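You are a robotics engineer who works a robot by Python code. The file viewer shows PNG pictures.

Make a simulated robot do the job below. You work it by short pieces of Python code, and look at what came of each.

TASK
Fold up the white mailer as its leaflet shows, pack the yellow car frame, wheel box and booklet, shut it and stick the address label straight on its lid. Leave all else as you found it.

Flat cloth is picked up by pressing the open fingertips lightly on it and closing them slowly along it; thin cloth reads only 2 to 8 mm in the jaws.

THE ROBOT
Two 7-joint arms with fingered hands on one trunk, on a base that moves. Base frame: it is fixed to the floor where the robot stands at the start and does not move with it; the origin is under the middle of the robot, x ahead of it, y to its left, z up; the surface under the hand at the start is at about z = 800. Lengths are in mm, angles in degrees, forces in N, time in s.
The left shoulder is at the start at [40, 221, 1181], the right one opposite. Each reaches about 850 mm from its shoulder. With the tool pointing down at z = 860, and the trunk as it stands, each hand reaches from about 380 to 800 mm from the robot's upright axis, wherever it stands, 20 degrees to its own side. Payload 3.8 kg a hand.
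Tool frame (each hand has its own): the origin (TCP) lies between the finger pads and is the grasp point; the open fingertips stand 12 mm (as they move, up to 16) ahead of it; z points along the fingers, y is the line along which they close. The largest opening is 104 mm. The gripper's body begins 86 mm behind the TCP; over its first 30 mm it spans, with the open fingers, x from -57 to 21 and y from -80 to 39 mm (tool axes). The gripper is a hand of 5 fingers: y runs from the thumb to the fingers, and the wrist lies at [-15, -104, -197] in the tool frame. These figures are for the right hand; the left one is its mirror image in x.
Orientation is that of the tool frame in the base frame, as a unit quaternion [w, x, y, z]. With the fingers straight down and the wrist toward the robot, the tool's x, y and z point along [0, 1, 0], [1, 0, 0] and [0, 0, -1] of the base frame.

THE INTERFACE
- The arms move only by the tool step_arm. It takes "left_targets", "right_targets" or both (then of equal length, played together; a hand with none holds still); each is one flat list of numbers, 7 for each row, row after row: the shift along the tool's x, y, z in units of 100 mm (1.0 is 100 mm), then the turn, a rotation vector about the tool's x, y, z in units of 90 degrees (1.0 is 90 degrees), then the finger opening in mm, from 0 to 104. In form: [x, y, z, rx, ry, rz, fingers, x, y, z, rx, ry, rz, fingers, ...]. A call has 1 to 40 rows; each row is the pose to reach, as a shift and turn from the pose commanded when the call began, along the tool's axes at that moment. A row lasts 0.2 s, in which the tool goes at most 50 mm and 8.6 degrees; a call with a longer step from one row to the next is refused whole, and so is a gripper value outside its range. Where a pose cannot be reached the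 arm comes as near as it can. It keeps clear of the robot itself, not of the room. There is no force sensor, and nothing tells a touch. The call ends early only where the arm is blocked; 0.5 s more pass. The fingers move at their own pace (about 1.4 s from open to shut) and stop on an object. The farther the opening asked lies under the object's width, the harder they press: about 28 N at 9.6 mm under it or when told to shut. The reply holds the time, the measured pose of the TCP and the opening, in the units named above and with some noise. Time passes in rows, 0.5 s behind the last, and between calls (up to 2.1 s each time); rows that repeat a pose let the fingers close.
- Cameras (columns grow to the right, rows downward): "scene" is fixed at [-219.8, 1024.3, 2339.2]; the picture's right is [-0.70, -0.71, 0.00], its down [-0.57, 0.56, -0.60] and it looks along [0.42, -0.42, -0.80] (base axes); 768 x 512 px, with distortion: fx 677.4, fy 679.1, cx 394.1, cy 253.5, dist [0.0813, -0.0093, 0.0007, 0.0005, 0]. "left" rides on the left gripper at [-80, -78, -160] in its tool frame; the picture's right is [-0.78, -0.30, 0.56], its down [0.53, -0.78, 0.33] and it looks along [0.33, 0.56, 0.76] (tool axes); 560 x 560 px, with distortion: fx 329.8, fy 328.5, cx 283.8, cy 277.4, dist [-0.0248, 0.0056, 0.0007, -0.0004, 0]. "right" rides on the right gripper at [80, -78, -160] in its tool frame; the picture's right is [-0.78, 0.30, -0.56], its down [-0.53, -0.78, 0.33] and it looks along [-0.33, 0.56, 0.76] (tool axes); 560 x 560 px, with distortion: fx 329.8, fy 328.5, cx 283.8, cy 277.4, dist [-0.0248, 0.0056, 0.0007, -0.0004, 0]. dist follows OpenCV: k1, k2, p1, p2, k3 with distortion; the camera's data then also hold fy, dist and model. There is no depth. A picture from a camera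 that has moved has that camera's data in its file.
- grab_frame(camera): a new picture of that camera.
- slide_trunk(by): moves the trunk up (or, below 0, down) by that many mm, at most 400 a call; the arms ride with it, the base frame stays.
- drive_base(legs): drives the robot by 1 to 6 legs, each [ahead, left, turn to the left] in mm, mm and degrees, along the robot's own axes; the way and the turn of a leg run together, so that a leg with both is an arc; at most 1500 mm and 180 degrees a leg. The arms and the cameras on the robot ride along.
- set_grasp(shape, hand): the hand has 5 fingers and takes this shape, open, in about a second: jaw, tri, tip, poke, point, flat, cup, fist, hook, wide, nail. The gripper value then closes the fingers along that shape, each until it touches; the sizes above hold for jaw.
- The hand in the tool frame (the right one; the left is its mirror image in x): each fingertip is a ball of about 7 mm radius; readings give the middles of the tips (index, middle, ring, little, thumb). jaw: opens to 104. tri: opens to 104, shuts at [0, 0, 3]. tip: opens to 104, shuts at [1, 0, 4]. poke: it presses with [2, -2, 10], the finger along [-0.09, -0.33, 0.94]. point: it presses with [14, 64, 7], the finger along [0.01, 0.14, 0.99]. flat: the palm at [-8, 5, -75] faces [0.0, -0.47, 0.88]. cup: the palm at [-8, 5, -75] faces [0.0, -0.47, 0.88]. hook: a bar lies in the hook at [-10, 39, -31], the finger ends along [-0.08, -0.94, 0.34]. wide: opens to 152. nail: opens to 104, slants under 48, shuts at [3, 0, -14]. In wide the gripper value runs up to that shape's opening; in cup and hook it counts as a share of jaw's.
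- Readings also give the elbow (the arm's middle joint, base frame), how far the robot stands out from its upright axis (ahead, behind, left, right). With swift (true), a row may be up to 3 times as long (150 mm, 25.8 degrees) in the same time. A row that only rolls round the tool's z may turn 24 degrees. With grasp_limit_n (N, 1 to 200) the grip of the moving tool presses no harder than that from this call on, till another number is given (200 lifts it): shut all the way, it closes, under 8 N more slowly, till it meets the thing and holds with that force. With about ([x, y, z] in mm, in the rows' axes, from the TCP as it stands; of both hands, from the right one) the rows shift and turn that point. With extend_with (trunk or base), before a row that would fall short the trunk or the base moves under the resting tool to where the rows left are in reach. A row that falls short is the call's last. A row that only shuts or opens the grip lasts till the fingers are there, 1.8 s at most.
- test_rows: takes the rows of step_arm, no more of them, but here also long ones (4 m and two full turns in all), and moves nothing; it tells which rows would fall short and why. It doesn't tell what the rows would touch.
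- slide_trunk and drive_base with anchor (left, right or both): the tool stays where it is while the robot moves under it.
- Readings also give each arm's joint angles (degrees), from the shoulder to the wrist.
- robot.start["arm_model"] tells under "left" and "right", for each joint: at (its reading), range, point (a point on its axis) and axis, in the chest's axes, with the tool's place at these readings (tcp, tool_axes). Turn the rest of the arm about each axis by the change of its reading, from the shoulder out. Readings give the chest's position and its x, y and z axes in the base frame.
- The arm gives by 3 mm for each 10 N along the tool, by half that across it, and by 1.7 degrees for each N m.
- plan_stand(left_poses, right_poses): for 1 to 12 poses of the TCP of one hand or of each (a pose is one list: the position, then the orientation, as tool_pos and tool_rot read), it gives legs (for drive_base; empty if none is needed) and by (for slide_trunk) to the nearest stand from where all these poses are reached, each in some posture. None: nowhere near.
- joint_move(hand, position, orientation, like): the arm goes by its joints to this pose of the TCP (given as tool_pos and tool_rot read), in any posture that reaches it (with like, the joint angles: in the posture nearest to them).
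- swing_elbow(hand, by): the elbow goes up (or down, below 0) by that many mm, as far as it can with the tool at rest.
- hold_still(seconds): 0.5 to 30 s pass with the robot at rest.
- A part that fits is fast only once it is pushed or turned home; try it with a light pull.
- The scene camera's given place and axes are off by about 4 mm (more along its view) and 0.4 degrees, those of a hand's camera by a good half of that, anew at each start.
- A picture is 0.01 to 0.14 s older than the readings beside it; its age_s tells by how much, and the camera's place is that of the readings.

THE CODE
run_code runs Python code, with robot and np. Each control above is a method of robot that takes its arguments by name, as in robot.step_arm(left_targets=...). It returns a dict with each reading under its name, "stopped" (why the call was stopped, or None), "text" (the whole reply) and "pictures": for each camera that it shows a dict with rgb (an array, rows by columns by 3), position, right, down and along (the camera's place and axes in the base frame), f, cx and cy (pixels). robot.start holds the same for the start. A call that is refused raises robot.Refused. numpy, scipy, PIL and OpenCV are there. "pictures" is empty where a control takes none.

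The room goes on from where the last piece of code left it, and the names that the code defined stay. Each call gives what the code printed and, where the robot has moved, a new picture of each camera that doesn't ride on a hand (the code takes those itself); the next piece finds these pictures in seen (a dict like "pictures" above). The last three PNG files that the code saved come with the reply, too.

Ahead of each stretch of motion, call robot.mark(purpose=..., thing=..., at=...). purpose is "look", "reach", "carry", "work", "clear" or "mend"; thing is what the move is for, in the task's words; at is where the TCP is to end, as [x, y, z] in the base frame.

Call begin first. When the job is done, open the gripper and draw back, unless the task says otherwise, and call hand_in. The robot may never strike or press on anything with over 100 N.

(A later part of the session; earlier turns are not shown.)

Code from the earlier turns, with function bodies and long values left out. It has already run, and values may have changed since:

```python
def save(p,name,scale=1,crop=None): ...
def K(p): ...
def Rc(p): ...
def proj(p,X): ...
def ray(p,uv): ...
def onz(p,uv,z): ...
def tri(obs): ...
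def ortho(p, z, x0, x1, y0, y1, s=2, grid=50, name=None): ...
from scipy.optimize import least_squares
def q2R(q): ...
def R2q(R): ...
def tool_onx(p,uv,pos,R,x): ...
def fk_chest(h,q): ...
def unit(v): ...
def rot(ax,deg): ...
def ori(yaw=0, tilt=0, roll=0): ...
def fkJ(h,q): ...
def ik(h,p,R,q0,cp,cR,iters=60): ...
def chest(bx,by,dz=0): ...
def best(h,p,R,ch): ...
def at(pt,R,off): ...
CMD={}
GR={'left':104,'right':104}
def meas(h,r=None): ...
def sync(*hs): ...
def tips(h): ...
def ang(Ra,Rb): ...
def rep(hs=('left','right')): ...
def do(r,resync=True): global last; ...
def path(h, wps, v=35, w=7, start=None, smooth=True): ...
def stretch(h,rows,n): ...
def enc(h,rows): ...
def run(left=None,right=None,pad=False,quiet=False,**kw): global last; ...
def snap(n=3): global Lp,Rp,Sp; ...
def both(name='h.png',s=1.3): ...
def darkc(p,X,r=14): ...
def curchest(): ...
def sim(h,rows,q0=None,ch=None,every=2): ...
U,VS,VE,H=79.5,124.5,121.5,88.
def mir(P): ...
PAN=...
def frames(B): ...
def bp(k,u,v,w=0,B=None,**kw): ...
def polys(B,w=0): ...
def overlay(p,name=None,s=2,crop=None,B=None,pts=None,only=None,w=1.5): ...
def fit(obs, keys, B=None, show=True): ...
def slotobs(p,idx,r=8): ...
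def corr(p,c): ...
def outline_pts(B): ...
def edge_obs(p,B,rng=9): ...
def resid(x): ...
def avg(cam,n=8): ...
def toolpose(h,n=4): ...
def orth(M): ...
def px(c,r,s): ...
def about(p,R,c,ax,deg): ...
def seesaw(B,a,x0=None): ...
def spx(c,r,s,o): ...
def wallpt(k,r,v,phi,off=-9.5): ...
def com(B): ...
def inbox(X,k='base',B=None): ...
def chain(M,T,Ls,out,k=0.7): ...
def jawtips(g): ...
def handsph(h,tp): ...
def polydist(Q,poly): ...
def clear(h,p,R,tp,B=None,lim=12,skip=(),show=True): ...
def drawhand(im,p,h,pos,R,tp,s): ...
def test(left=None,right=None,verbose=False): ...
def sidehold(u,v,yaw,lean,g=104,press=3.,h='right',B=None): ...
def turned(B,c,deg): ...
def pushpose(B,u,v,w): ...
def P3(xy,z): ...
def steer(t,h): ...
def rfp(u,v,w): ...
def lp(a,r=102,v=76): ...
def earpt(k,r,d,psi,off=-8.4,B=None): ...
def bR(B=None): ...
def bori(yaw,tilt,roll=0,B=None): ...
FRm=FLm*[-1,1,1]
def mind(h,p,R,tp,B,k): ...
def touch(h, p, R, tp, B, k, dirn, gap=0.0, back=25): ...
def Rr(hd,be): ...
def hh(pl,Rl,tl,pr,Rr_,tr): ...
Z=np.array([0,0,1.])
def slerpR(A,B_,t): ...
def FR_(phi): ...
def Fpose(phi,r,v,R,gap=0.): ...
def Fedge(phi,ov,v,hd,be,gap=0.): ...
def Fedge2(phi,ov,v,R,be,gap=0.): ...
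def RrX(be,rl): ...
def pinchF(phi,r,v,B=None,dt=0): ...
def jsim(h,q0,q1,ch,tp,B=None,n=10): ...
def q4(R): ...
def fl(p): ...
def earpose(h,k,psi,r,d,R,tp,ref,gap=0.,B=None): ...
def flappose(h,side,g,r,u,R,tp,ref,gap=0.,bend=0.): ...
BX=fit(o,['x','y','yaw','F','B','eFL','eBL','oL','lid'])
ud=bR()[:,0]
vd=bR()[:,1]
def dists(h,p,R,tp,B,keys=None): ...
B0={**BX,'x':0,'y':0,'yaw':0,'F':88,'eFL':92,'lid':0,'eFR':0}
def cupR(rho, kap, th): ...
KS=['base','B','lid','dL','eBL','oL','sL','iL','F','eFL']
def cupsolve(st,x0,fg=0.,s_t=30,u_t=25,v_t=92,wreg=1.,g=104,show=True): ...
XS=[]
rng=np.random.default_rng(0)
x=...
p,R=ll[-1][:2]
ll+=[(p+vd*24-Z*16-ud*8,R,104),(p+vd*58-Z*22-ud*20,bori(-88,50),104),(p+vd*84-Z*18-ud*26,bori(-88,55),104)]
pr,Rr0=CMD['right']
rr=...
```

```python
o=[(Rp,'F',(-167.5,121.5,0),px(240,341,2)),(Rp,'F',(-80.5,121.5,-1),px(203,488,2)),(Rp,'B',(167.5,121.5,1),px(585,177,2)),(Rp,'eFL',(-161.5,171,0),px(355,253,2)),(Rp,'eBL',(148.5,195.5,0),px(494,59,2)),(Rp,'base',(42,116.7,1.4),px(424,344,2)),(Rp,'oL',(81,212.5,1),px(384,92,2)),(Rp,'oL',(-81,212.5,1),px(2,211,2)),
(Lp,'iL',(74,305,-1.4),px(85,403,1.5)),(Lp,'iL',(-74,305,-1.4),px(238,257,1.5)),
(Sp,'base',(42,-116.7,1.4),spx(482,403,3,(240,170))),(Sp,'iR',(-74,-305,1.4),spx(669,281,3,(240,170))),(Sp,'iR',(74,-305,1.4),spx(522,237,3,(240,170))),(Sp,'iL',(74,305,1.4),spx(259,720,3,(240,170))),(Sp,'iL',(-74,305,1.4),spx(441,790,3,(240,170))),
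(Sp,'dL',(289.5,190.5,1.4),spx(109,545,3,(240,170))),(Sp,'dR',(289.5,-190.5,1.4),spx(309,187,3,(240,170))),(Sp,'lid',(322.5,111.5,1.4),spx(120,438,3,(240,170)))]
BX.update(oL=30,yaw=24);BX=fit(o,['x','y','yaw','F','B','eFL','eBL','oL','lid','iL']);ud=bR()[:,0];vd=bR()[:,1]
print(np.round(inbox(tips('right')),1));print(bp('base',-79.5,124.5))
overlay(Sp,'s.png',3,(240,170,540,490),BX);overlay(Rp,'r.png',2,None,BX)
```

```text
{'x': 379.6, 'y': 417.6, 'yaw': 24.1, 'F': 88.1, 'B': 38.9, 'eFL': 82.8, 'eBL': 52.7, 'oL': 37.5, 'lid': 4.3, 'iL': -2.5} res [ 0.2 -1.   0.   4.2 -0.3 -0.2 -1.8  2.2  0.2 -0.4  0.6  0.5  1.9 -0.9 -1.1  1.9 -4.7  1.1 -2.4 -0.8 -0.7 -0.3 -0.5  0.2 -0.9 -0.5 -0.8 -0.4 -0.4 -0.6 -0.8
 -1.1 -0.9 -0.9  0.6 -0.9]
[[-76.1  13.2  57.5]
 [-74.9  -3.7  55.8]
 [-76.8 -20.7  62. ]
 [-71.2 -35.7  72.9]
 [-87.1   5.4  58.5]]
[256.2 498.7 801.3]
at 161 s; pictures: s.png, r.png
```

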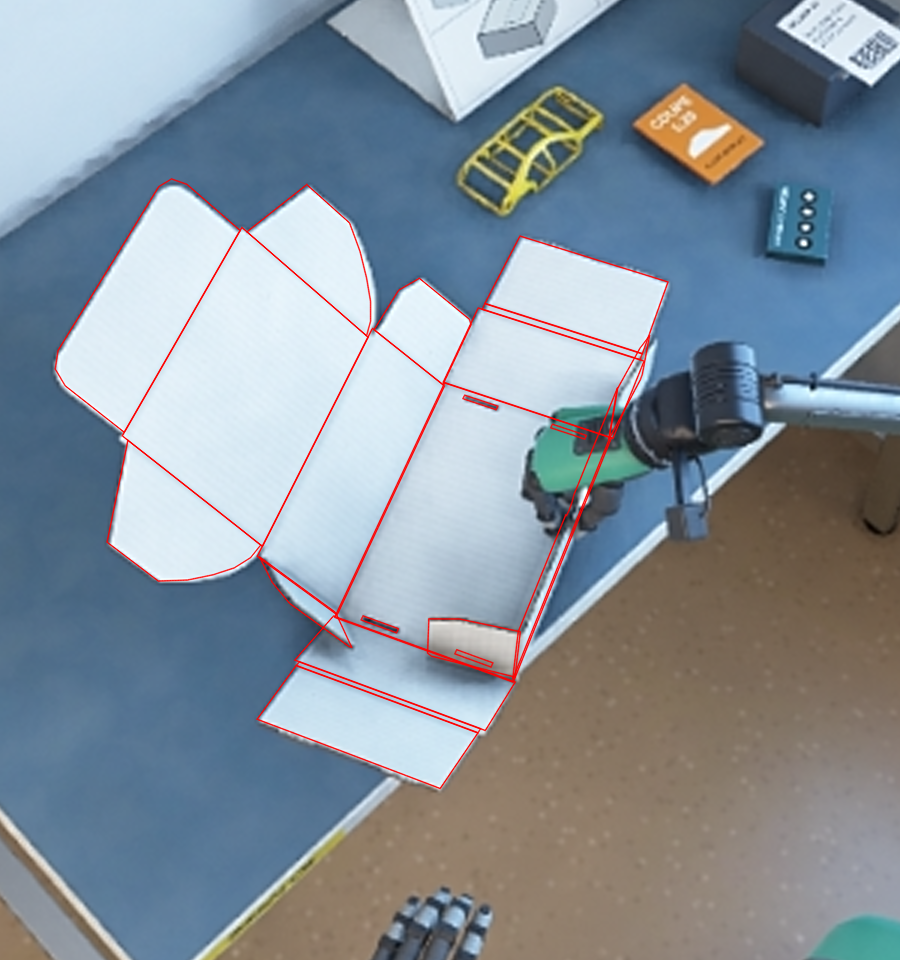

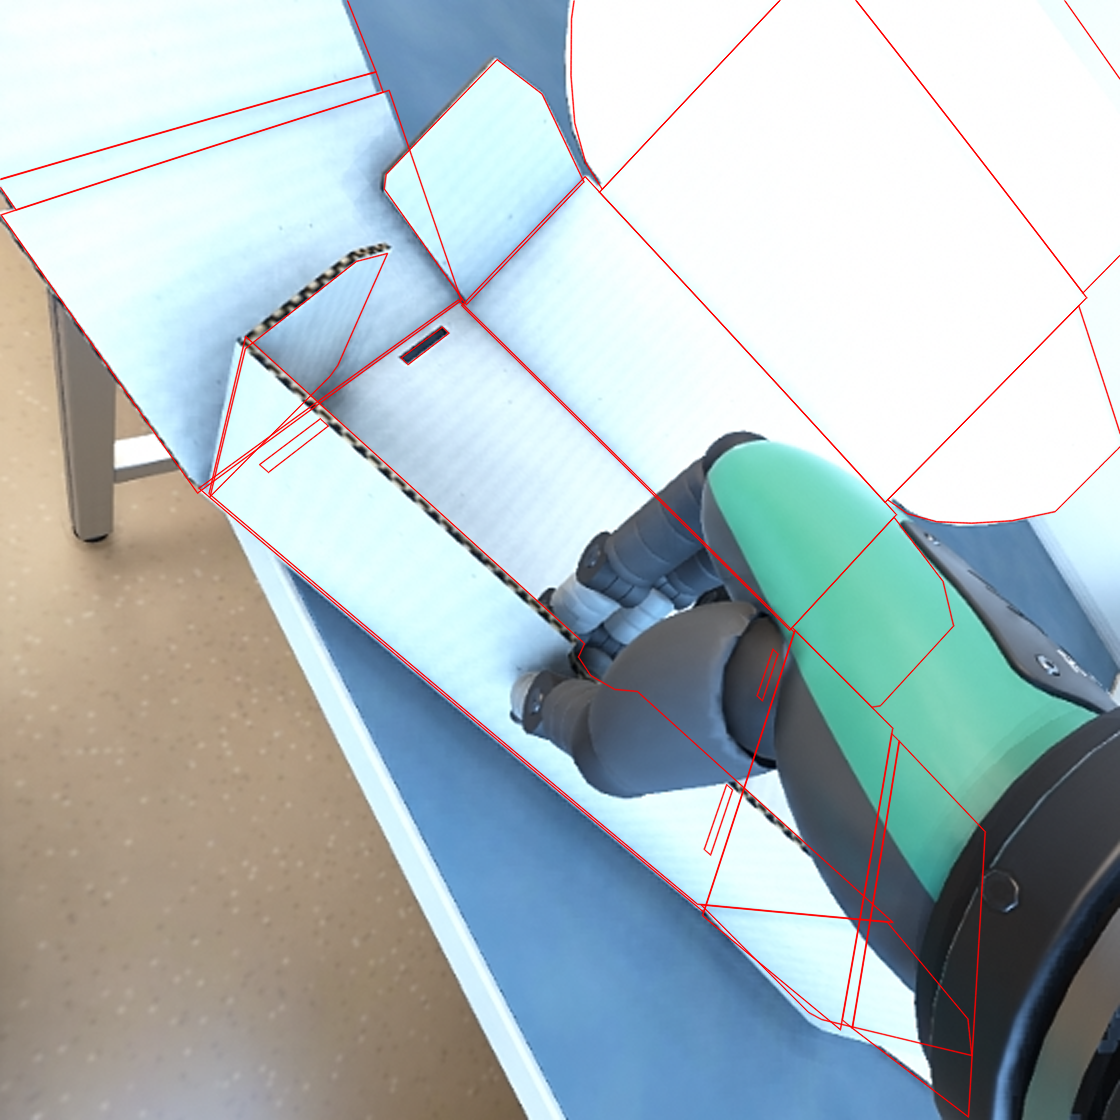

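```python
BX['lid']=1;BX['B']=40.5;BX['iL']=0;BX['oL']=36.5
B0={**BX,'x':0,'y':0,'yaw':0,'F':88,'eFL':92,'lid':0,'eFR':0}
def cup2(st,x0,mode,tg=0.,s_t=25,u_t=25,v_t=92,wreg=1.,g=104,ot=None,fg=0.,show=True):
    B={**B0,**st};tp=jawtips(g);tl=np.array(tp)*[-1,1,1];Ti=frames(B)['iL']
    S,N=handsph('left',tp);th=np.char.startswith(N,'thumb');fi=np.array([n[:-1] in('index','middle','ring','little') for n in N]);f23=fi&np.array([n[-1]!='1' for n in N])
    ot=x0[3:] if ot is None else np.array(ot,float)
    def res(x,out=False):
        p=x[:3];R=cupR(*x[3:6]);X,S,N,D,Q=dists('left',p,R,tp,B,KS);r=[]
        for k in KS:
            m=np.full(len(N),4.)
            if k=='B': m[fi]=fg if mode=='wall' else 5
            if k in('iL','sL','oL'): m[th]=tg;m[fi]=0 if k=='oL' else 3
            if k=='eBL': m[fi]=0 if mode=='wall' else 3;m[th]=-4
            if k=='lid': m[fi]=(2 if B['B']>70 else 0) if mode=='wall' else 5
            if k=='dL': m[:]=3
            r.append(3*(m-D[k]).clip(0).max())
        tb=(X[:,2]-800-S[:,3]).min();r.append(3*max(0,6-tb))
        i=np.where(f23)[0][D['B'][f23].argmin()];j=np.where(th)[0][D['iL'][th].argmin()]
        tt=(p+R@tl[4]-Ti[1])@Ti[0];ft=p+R@tl[1]
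        r+=[2*(D['iL'][j]-tg),.25*(tt[1]-219.5-s_t),.1*(tt[0]-u_t),2*max(0,tt[0]-63),3*max(0,tt[2]+6)]
        if mode=='wall': r+=[2*(D['B'][i]-fg),.25*(ft[1]-v_t),.25*max(0,55-(Q['B'][i][0]-U)),3*max(0,Q['B'][i][2]+6),max(0,Q['B'][i][1]-114)]
        r+=list(wreg*.15*(x[3:]-ot))
        if out: print({k:st[k] for k in('B','oL','sL','iL') if k in st},'x',x.round(),'\n     finger',N[i],'r%.0f v%.0f d%.1f'%(Q['B'][i][0]-U,Q['B'][i][1],D['B'][i]),'| thumb',N[j],'s%.0f u%.0f d%.1f'%(Q['iL'][j][1]-219.5,Q['iL'][j][0],D['iL'][j]),{k:(str(N[D[k].argmin()]),round(D[k].min())) for k in KS if D[k].min()<8 and k not in('B','iL')},'table %.0f'%tb)
        return np.array(r)
    r=least_squares(res,x0,x_scale=[5,5,5,3,3,3],max_nfev=60);res(r.x,show);return r.x
CUP=[];x=np.array([115,240,868,10,12,0.])
def stg(B,o,s,i): return dict(B=B,oL=o,sL=s,iL=i,eBL=min(90,max(53,o+8)))
for st,mode,kw in (
 (stg(40,36,0,0),'free',dict(tg=10,s_t=55,u_t=55,ot=(10,14,2))),
 (stg(40,40,2,2),'free',dict(s_t=48,u_t=55,ot=(13,15,3))),
 (stg(40,52,5,5),'free',dict(s_t=36,u_t=56,ot=(19,16,4))),
 (stg(40,64,8,8),'free',dict(s_t=28,u_t=58,ot=(24,17,5))),
 (stg(40,76,10,10),'free',dict(s_t=24,u_t=60,ot=(28,18,5))),
 (stg(40,86,12,11),'free',dict(s_t=22,u_t=60,ot=(30,19,5))),
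 (stg(48,87,12,11),'wall',dict(s_t=22,u_t=52,v_t=92,ot=(30,19,4))),
 (stg(58,87,12,11),'wall',dict(s_t=24,u_t=38,v_t=92,ot=(27,19,2))),
 (stg(68,87,12,11),'wall',dict(s_t=26,u_t=22,v_t=92,ot=(23,19,0))),
 (stg(78,88,12,11),'wall',dict(s_t=26,u_t=5,v_t=90,ot=(18,19,0))),
 (stg(86,88,12,11),'wall',dict(s_t=24,u_t=-8,v_t=88,ot=(15,19,0))),
 (stg(90,89,14,12),'wall',dict(s_t=22,u_t=-15,v_t=87,ot=(14,19,0))),
 (stg(90,90,30,22),'wall',dict(s_t=20,u_t=-15,v_t=80,ot=(14,19,1))),
 (stg(90,90,48,30),'wall',dict(s_t=16,u_t=-15,v_t=74,ot=(13,19,2))),
 (stg(90,90,62,33),'wall',dict(s_t=14,u_t=-15,v_t=72,ot=(12,19,3))),
 ):
    x=cup2(st,x,mode,**kw);CUP.append((st,x))
```

```text
{'B': 40, 'oL': 36, 'sL': 0, 'iL': 0} x [113. 246. 865.   9.  14.   2.] 
     finger index3 r107 v228 d100.1 | thumb thumb3 s55 u55 d10.0 {} table 6
{'B': 40, 'oL': 40, 'sL': 2, 'iL': 2} x [112. 226. 876.  13.  15.   3.] 
     finger index3 r111 v207 d80.5 | thumb thumb3 s48 u55 d0.0 {} table 15
{'B': 40, 'oL': 52, 'sL': 5, 'iL': 5} x [111. 196. 885.  19.  16.   4.] 
     finger middle3 r97 v180 d51.3 | thumb thumb3 s36 u56 d-0.0 {} table 20
{'B': 40, 'oL': 64, 'sL': 8, 'iL': 8} x [110. 171. 885.  28.  15.   6.] 
     finger index3 r102 v155 d28.9 | thumb thumb3 s27 u58 d0.0 {'dL': ('index3', 3)} table 15
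{'B': 40, 'oL': 76, 'sL': 10, 'iL': 10} x [112. 146. 884.  34.  15.   6.] 
     finger index3 r98 v131 d9.3 | thumb thumb3 s23 u63 d0.0 {'dL': ('index2', 3)} table 11
{'B': 40, 'oL': 86, 'sL': 12, 'iL': 11} x [109. 126. 881.  39.  14.   4.] 
     finger index3 r89 v112 d5.7 | thumb thumb3 s20 u63 d0.0 {'lid': ('index3', 6), 'dL': ('index2', 3), 'eBL': ('index3', 7)} table 6
{'B': 48, 'oL': 87, 'sL': 12, 'iL': 11} x [ 93. 113. 885.  35.  21.  -2.] 
     finger index3 r81 v90 d0.0 | thumb thumb3 s21 u48 d-0.0 {'lid': ('index3', 3), 'dL': ('index1', 3), 'eBL': ('index2', 3)} table 7
{'B': 58, 'oL': 87, 'sL': 12, 'iL': 11} x [ 81. 113. 892.  30.  20.  -1.] 
     finger index3 r83 v89 d0.0 | thumb thumb3 s24 u33 d0.0 {'lid': ('index3', 1), 'dL': ('index1', 3), 'eBL': ('index2', 4)} table 17
{'B': 68, 'oL': 87, 'sL': 12, 'iL': 11} x [ 69. 112. 898.  25.  19.  -1.] 
     finger middle3 r70 v92 d0.0 | thumb thumb3 s26 u18 d0.0 {'lid': ('index3', 1), 'dL': ('index1', 3), 'eBL': ('little3', 4)} table 26
{'B': 78, 'oL': 88, 'sL': 12, 'iL': 11} x [ 55. 110. 903.  20.  19.  -0.] 
     finger middle3 r75 v90 d0.0 | thumb thumb3 s26 u2 d0.0 {'lid': ('index3', 2), 'dL': ('index1', 3), 'eBL': ('little3', 3)} table 35
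{'B': 86, 'oL': 88, 'sL': 12, 'iL': 11} x [ 45. 110. 906.  16.  19.  -0.] 
     finger ring3 r62 v93 d0.0 | thumb thumb3 s24 u-10 d0.0 {'lid': ('index3', 4), 'dL': ('index1', 5), 'eBL': ('little3', 2), 'oL': ('little3', 5)} table 40
{'B': 90, 'oL': 89, 'sL': 14, 'iL': 12} x [ 38. 108. 907.  13.  18.   0.] 
     finger ring3 r65 v92 d0.0 | thumb thumb3 s22 u-18 d0.0 {'lid': ('middle3', 4), 'dL': ('index1', 4), 'eBL': ('little3', 2), 'oL': ('little2', 1)} table 44
{'B': 90, 'oL': 90, 'sL': 30, 'iL': 22} x [ 38.  98. 901.  13.  17.  -1.] 
     finger little3 r45 v102 d0.3 | thumb thumb3 s19 u-18 d0.1 {'lid': ('index3', 6), 'dL': ('index1', 3), 'eBL': ('little2', 1), 'oL': ('little2', 0)} table 37
{'B': 90, 'oL': 90, 'sL': 48, 'iL': 30} x [ 37.  93. 894.  11.  18.   0.] 
     finger ring3 r54 v76 d0.1 | thumb thumb3 s12 u-19 d0.0 {'lid': ('index3', 4), 'dL': ('index1', 3), 'eBL': ('little2', 1), 'oL': ('little2', 0), 'sL': ('thumb3', 3)} table 32
{'B': 90, 'oL': 90, 'sL': 62, 'iL': 33} x [ 36.  92. 891.  10.  18.   1.] 
     finger ring3 r52 v75 d0.1 | thumb thumb3 s3 u-18 d0.0 {'lid': ('index3', 4), 'dL': ('index1', 3), 'eBL': ('little2', 2), 'oL': ('little2', 0), 'sL': ('thumb3', 0)} table 30
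at 161 s; pictures: none, as the robot has not moved
```

```python
def cupW(x,B=None):
    B=B or BX;return bR(B)@np.array([x[0],x[1],0])+[B['x'],B['y'],x[2]],bR(B)@cupR(*x[3:6])
E0=cupW(CUP[0][1]+[0,4,4,0,0,0]);pl,Rl=CMD['left'];print(inbox(pl),ang(Rl,E0[1]))
Rm=slerpR(Rl,E0[1],.5);Rn=slerpR(Rl,E0[1],.85)
ll=path('left',[(bp('base',-60,385,55),Rm),(bp('base',70,335,76),Rn),(bp('base',108,285,70),E0[1]),E0],v=32,w=8)
for a in ll: print(inbox(a[0]).round(),clear('left',a[0],a[1],jawtips(104),show=False,lim=15))
CW=[cupW(x)+(104,) for st,x in CUP[1:]]
test(ll+CW)
sim('left',ll+CW,every=3)
print([hh(a[0],a[1],jawtips(104),*CMD['right'],jawtips(3)) for a in CW[-3:]])
```

```text
[-113.7  340.4  -60.7] 100.17633874038626
[-105.  347.  -43.] {}
[-97. 354. -24.] {}
[-88. 361.  -6.] {}
[-80. 368.  12.] {}
[-72. 375.  30.] {}
[-63. 382.  48.] {}
[-42. 378.  58.] {}
[-13. 367.  63.] {}
[ 16. 356.  67.] {}
[ 45. 345.  72.] {}
[ 73. 332.  76.] {}
[ 91. 307.  73.] {}
[109. 281.  70.] {'table': ('little2', 12)}
[113. 250.  67.] {'iL': ('thumb3', 10), 'table': ('little2', 10)}
left 28 rows: every row is in reach
   0 p [142. 692. 759.] e0 m30 [  -3.   31.    6.   70.  130.  -85. -106.] elb [-203.  806.  930.] wr [ 73. 904. 780.]
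   3 p [156. 721. 813.] e0 m33 [ -5.  30.  15.  76. 130. -82. -76.] elb [-213.  805.  930.] wr [ 71. 928. 819.]
   6 p [187. 745. 859.] e0 m38 [ -4.  29.  20.  80. 126. -76. -46.] elb [-208.  806.  931.] wr [ 83. 944. 858.]
   9 p [280. 751. 873.] e0 m45 [ 11.  30.  13.  70. 119. -68. -21.] elb [-140.  807.  936.] wr [156. 937. 874.]
   12 p [364. 719. 871.] e0 m51 [ 25.  28.   2.  60. 112. -58.   2.] elb [-81. 793. 947.] wr [225. 894. 881.]
   15 p [401. 642. 885.] e0 m51 [ 31.  28. -11.  65. 103. -50.  22.] elb [-55. 787. 958.] wr [271. 821. 918.]
   18 p [428. 577. 881.] e0 m53 [ 41.  30. -29.  65.  93. -45.  57.] elb [-20. 787. 982.] wr [306. 752. 950.]
   21 p [397. 548. 898.] e0 m50 [ 33.  27. -24.  71. 104. -42.  35.] elb [-46. 779. 958.] wr [279. 737. 926.]
   24 p [370. 532. 907.] e0 m50 [ 25.  27. -21.  80. 106. -36.  23.] elb [-77. 777. 940.] wr [246. 717. 917.]
   27 p [375. 516. 891.] e0 m46 [ 26.  23. -21.  76. 109. -36.  14.] elb [-72. 758. 934.] wr [251. 702. 897.]
[(84, 'thumb3', 'index1'), (81, 'thumb3', 'index1'), (79, 'thumb3', 'index1')]
at 161 s; pictures: scene
```

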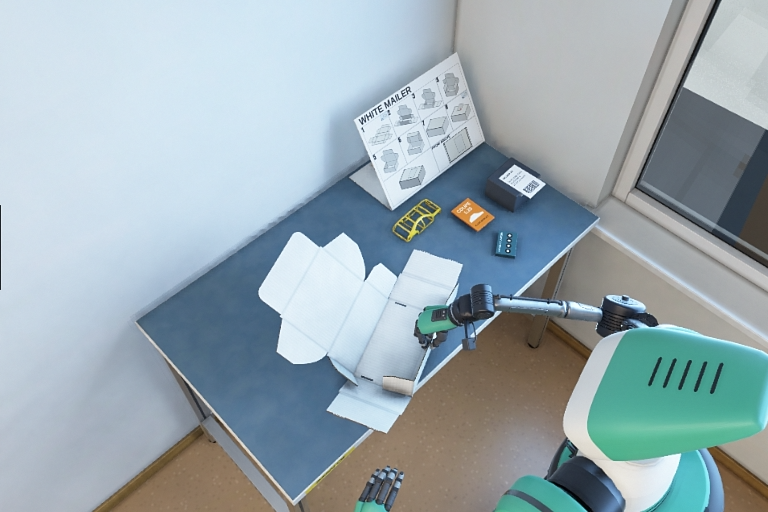

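```python
pr,Rr0=CMD['right']
rr=[(pr-Z*2.5,Rr0,0),(pr-Z*5,Rr0,0)]
robot.mark(purpose='reach',thing='back wall and left side flap of the white mailer',at=fl(E0[0]))
run(ll,rr,pad=True)
print(np.round(inbox(tips('left')),1))
snap();overlay(Sp,'s.png',3,(240,170,540,490),BX);overlay(Lp,'l.png',2,None,BX);overlay(Rp,'r.png',2,None,BX)
```

```text
t 164.0 stopped None base [-228.5, 434.5, 0.4] chest [-228.9, 432.5, 1185.3]
  left [380.1 693.7 869.5] dev [0.  1.9 0.9] 0.2deg open 102.3 q [ 29.  36. -18.  59. 131. -48.  -3.] elb [-71. 816. 968.]
  right [304.2 391.8 864.2] dev [-1.2  2.4  8. ] 0.7deg open 0.0 q [ 46.  31. -48. 100.  44. -66.  13.] elb [ -0.  79. 992.]
[[170.5 234.5  64.2]
 [167.2 234.6  47.8]
 [165.9 240.   32.1]
 [166.1 259.3  16.9]
 [ 54.8 264.2  78.6]]
at 164 s; pictures: scene, s.png, l.png, r.png
```

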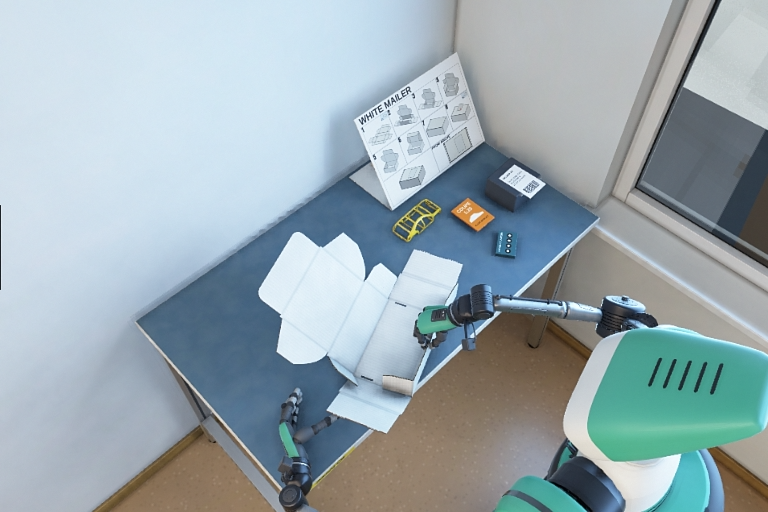

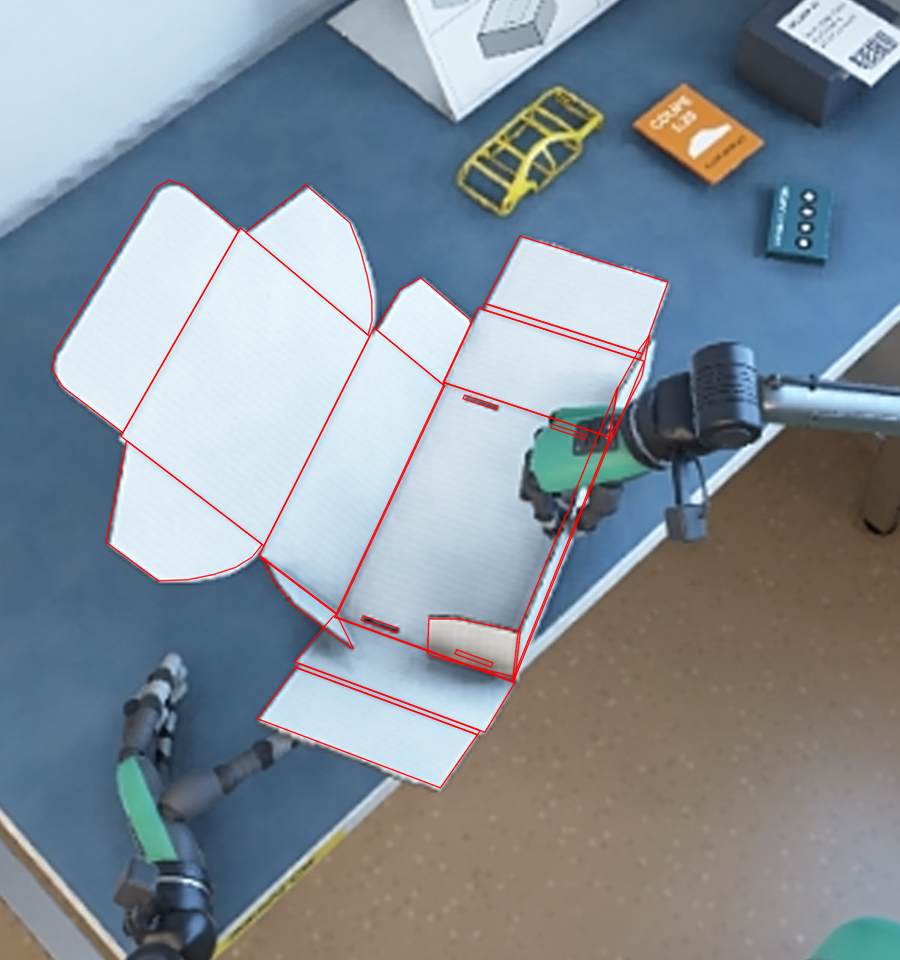

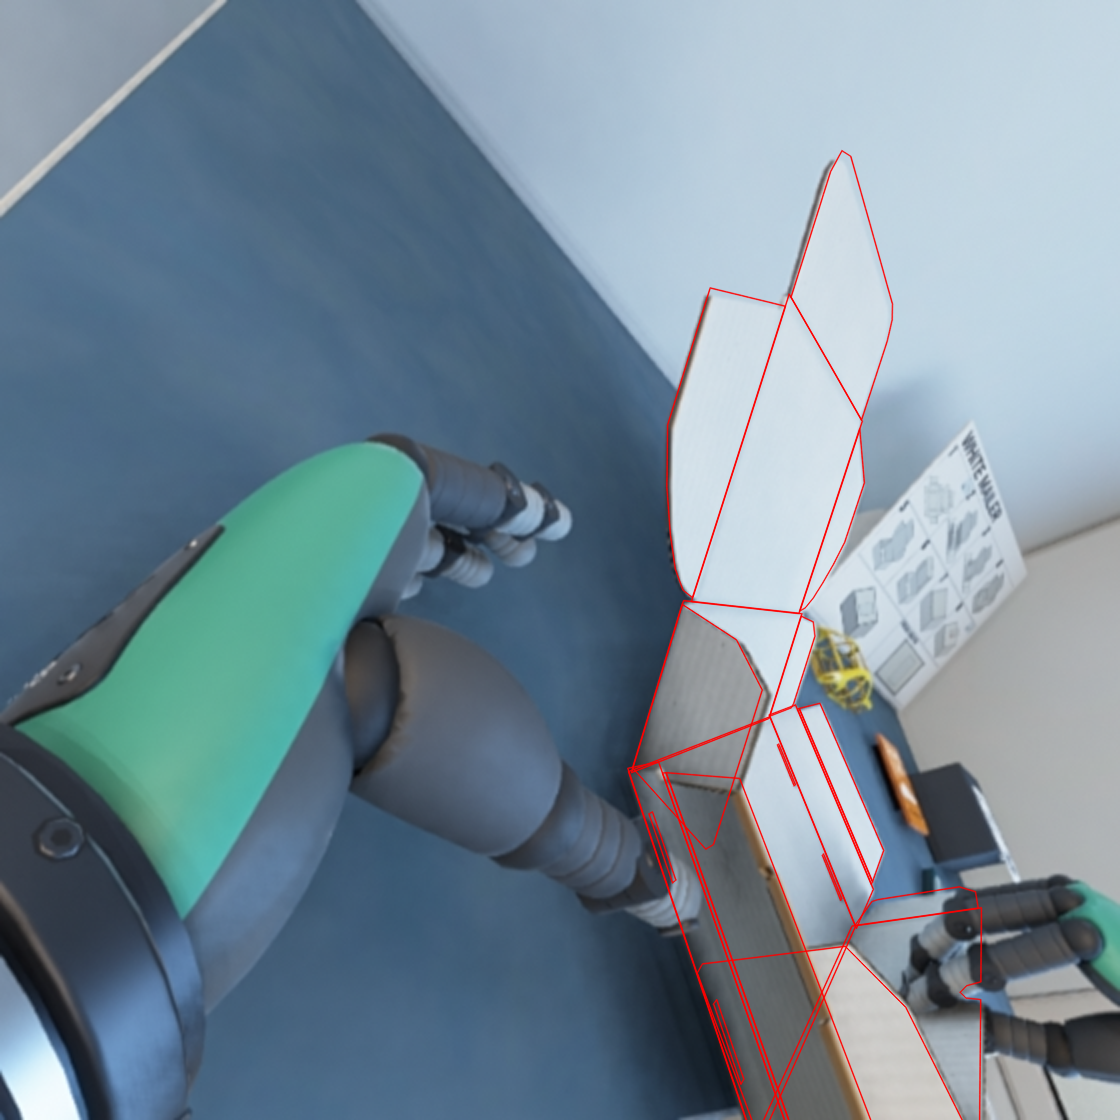

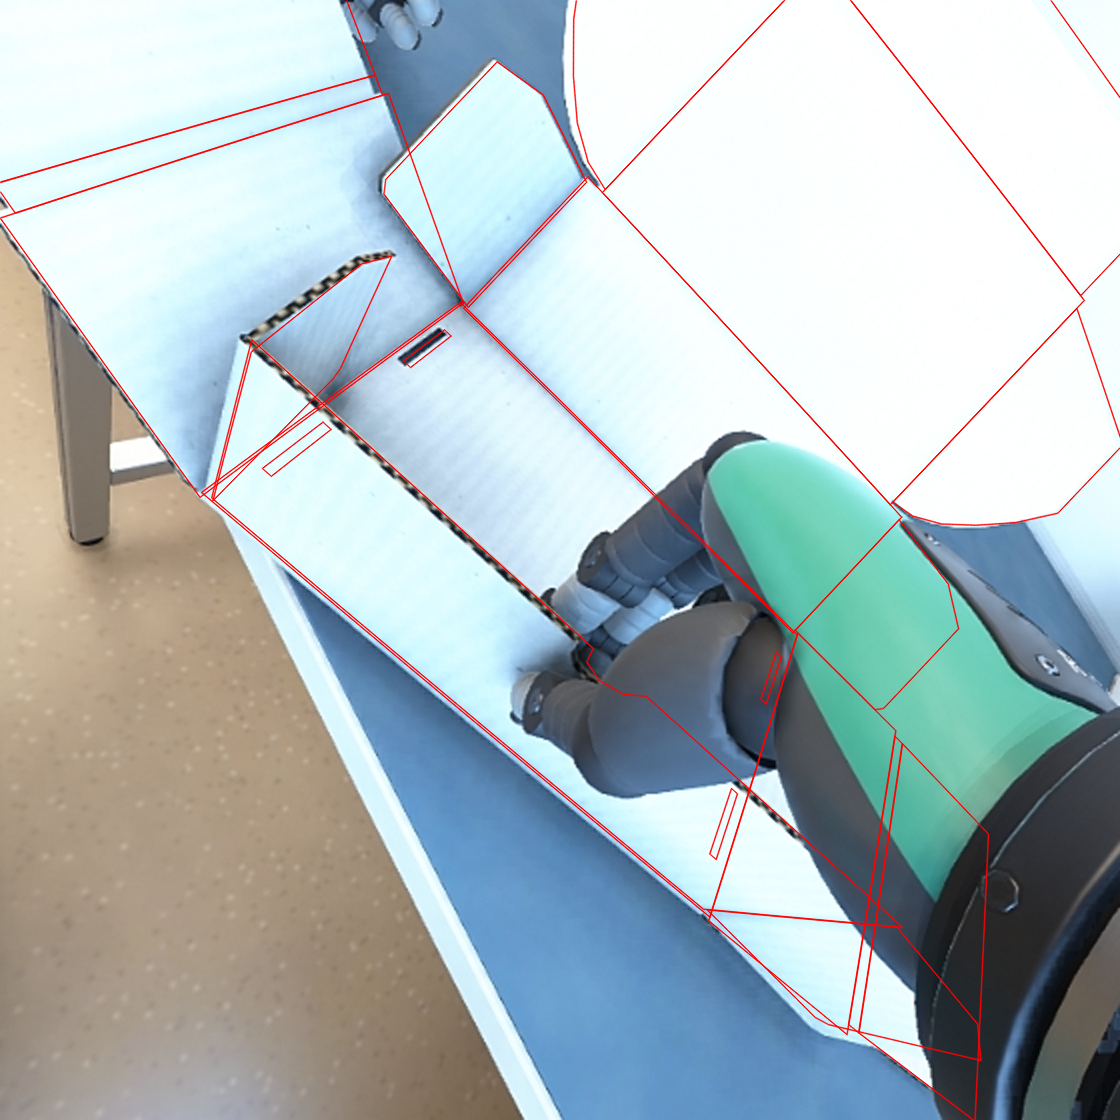

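```python
def look(sc=(280,220,500,460),ss=4,B=None):
    snap();overlay(Sp,'s.png',ss,sc,B or BX);overlay(Lp,'l.png',2,None,B or BX);overlay(Rp,'r.png',2,None,B or BX)
robot.mark(purpose='work',thing='left side flap of the white mailer',at=fl(CW[4][0]))
mid=lambda a,b,t=.5:(a[0]*(1-t)+b[0]*t,slerpR(a[1],b[1],t),a[2])
run(CW[:4]+[mid(CW[3],CW[4],.7),CW[4]])
BX.update(CUP[5][0]);BX['eFL']=90
print(np.round(inbox(tips('left')),1))
look()
```

```text
Traceback (most recent call last):
  File "code101", line 5, in <module>
    run(CW[:4]+[mid(CW[3],CW[4],.7),CW[4]])
    ~~~^^^^^^^^^^^^^^^^^^^^^^^^^^^^^^^^^^^^
  File "code6", line 47, in run
    last=robot.step_arm(**{h+'_targets':enc(h,r[i:i+40]) for h,r in d.items()},**kw)
Refused: row 3 steps farther than a row can; nothing moved
at 164 s; pictures: scene
```

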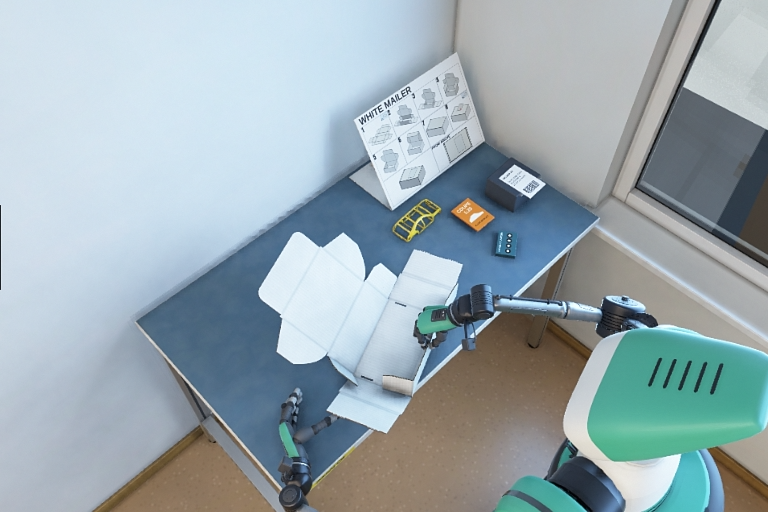

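```python
ll=path('left',CW[:5],v=18,w=6);print(len(ll))
run(ll)
BX.update(CUP[5][0]);BX['eFL']=90
print(np.round(inbox(tips('left')),1))
look()
```

```text
8
t 166.7 stopped None base [-228.5, 434.5, 0.4] chest [-228.7, 432.5, 1185.2]
  left [428.7 577.5 879.9] dev [ 1.1  0.4 -0.9] 0.2deg open 93.0 q [ 49.  38. -48.  64. 111. -36.  54.] elb [  -7.  816. 1015.]
  right [304.3 391.8 864.2] dev [-1.1  2.4  8. ] 0.7deg open 0.0 q [ 46.  31. -48. 100.  44. -66.  13.] elb [ -0.  79. 992.]
[[158.4 113.2  45.6]
 [147.9 115.5  32.9]
 [139.3 123.1  20.7]
 [132.6 144.4  10.6]
 [ 65.6 132.7 114.7]]
at 167 s; pictures: scene, s.png, l.png, r.png
```

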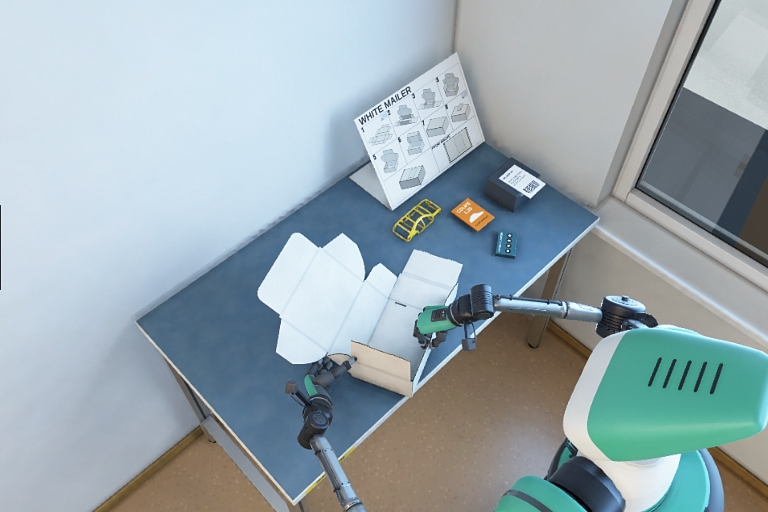

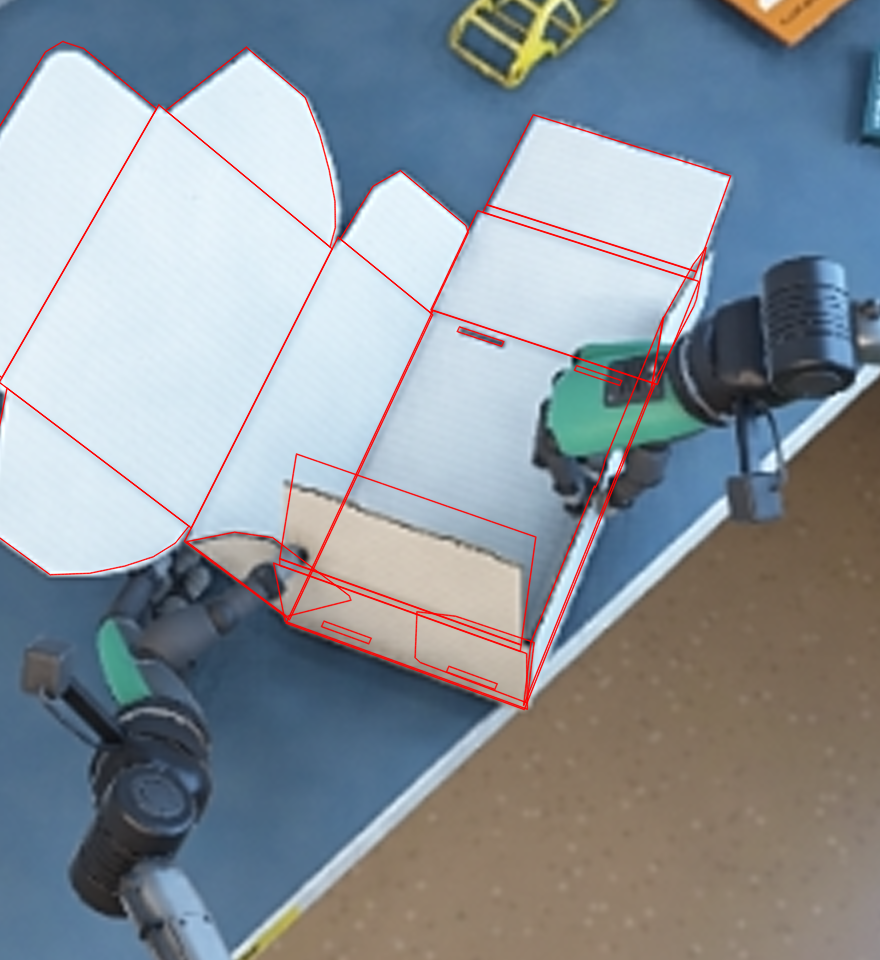

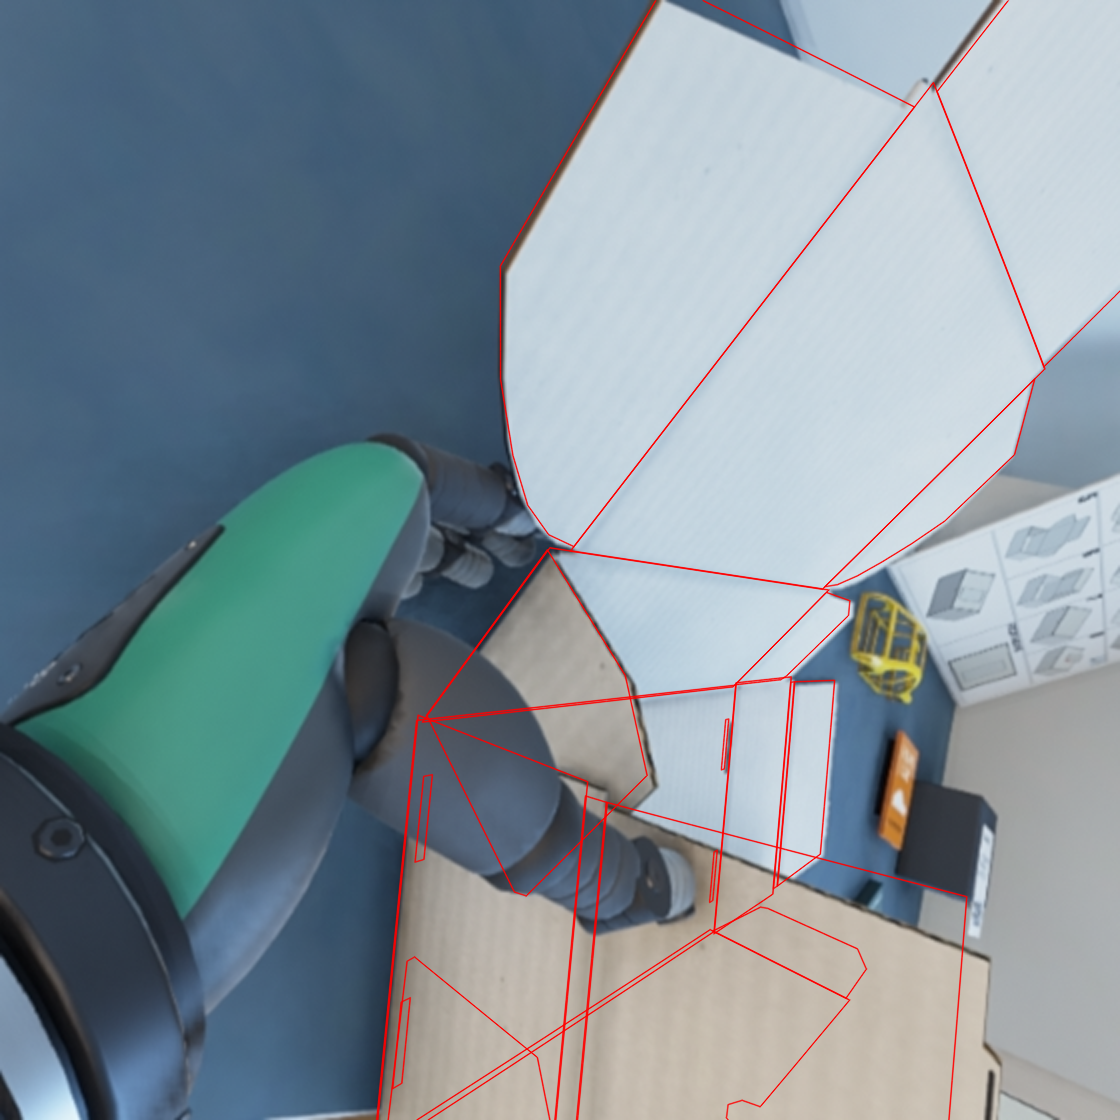

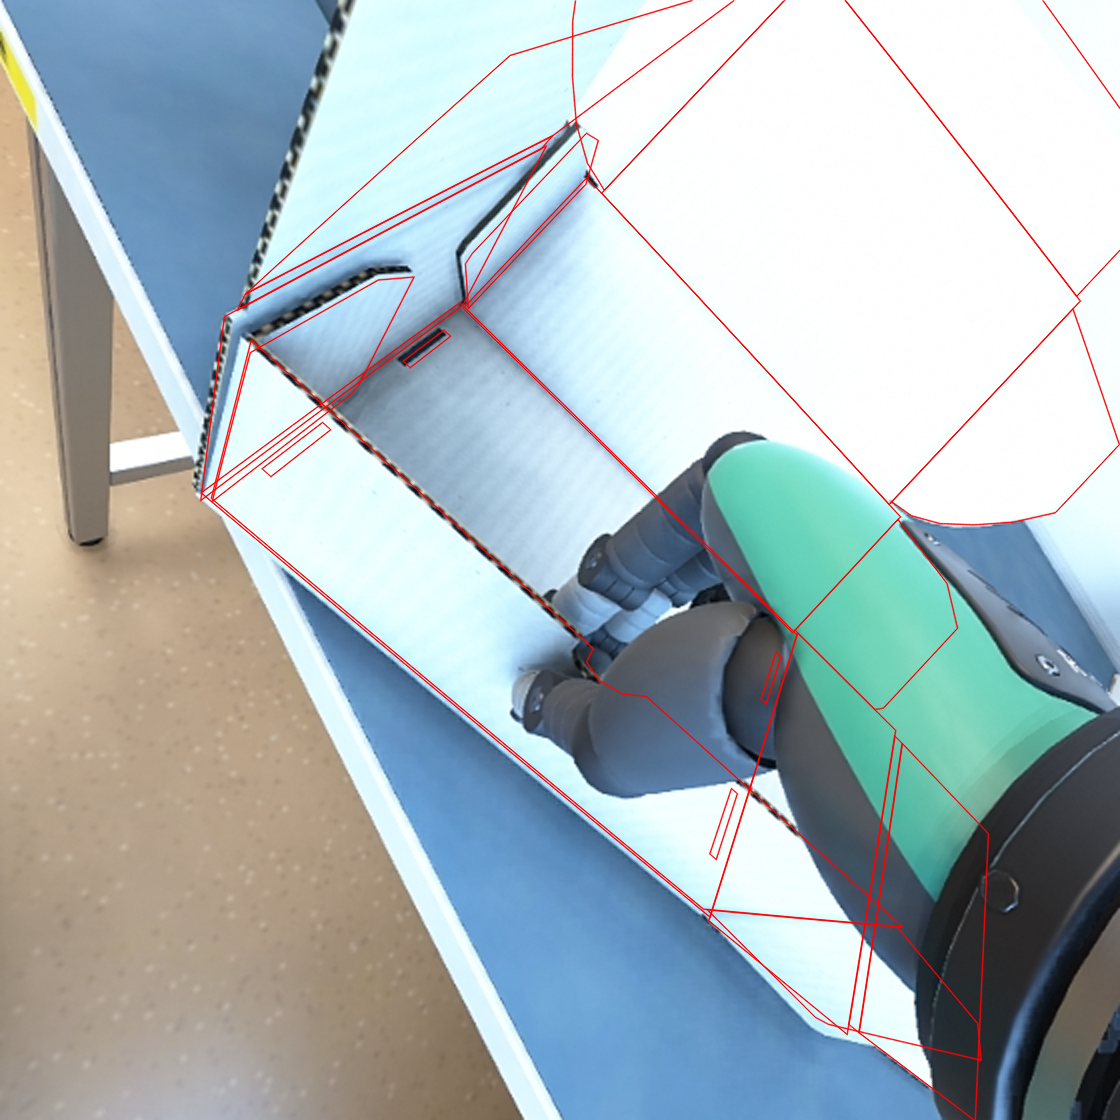

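```python
ll=path('left',CW[5:10],v=13,w=5);ll+=path('left',[CW[10]],v=5,start=ll[-1][:2]);print(len(ll))
robot.mark(purpose='work',thing='back wall of the white mailer',at=fl(CW[10][0]))
run(ll)
BX.update(CUP[11][0]);BX.update(sL=6,iL=6,oL=90,B=88)
print(np.round(inbox(tips('left')),1))
look((280,200,500,440))
```

```text
9
t 169.5 stopped None base [-228.5, 434.5, 0.4] chest [-229.0, 432.9, 1185.8]
  left [371.9 537.2 906.6] dev [ 1.7  5.4 -0. ] 0.4deg open 92.9 q [ 30.  34. -32.  80. 121. -29.  17.] elb [-65. 808. 963.]
  right [303.9 390.3 862.1] dev [-1.5  0.9  5.9] 0.6deg open 0.0 q [ 46.  31. -48. 100.  44. -66.  13.] elb [ -1.  80. 997.]
[[ 95.4  91.7  99.3]
 [ 92.6  90.9  81.2]
 [ 91.4  95.3  64.7]
 [ 90.9 115.3  50. ]
 [ -9.5 126.9 120.3]]
at 170 s; pictures: scene, s.png, l.png, r.png
```

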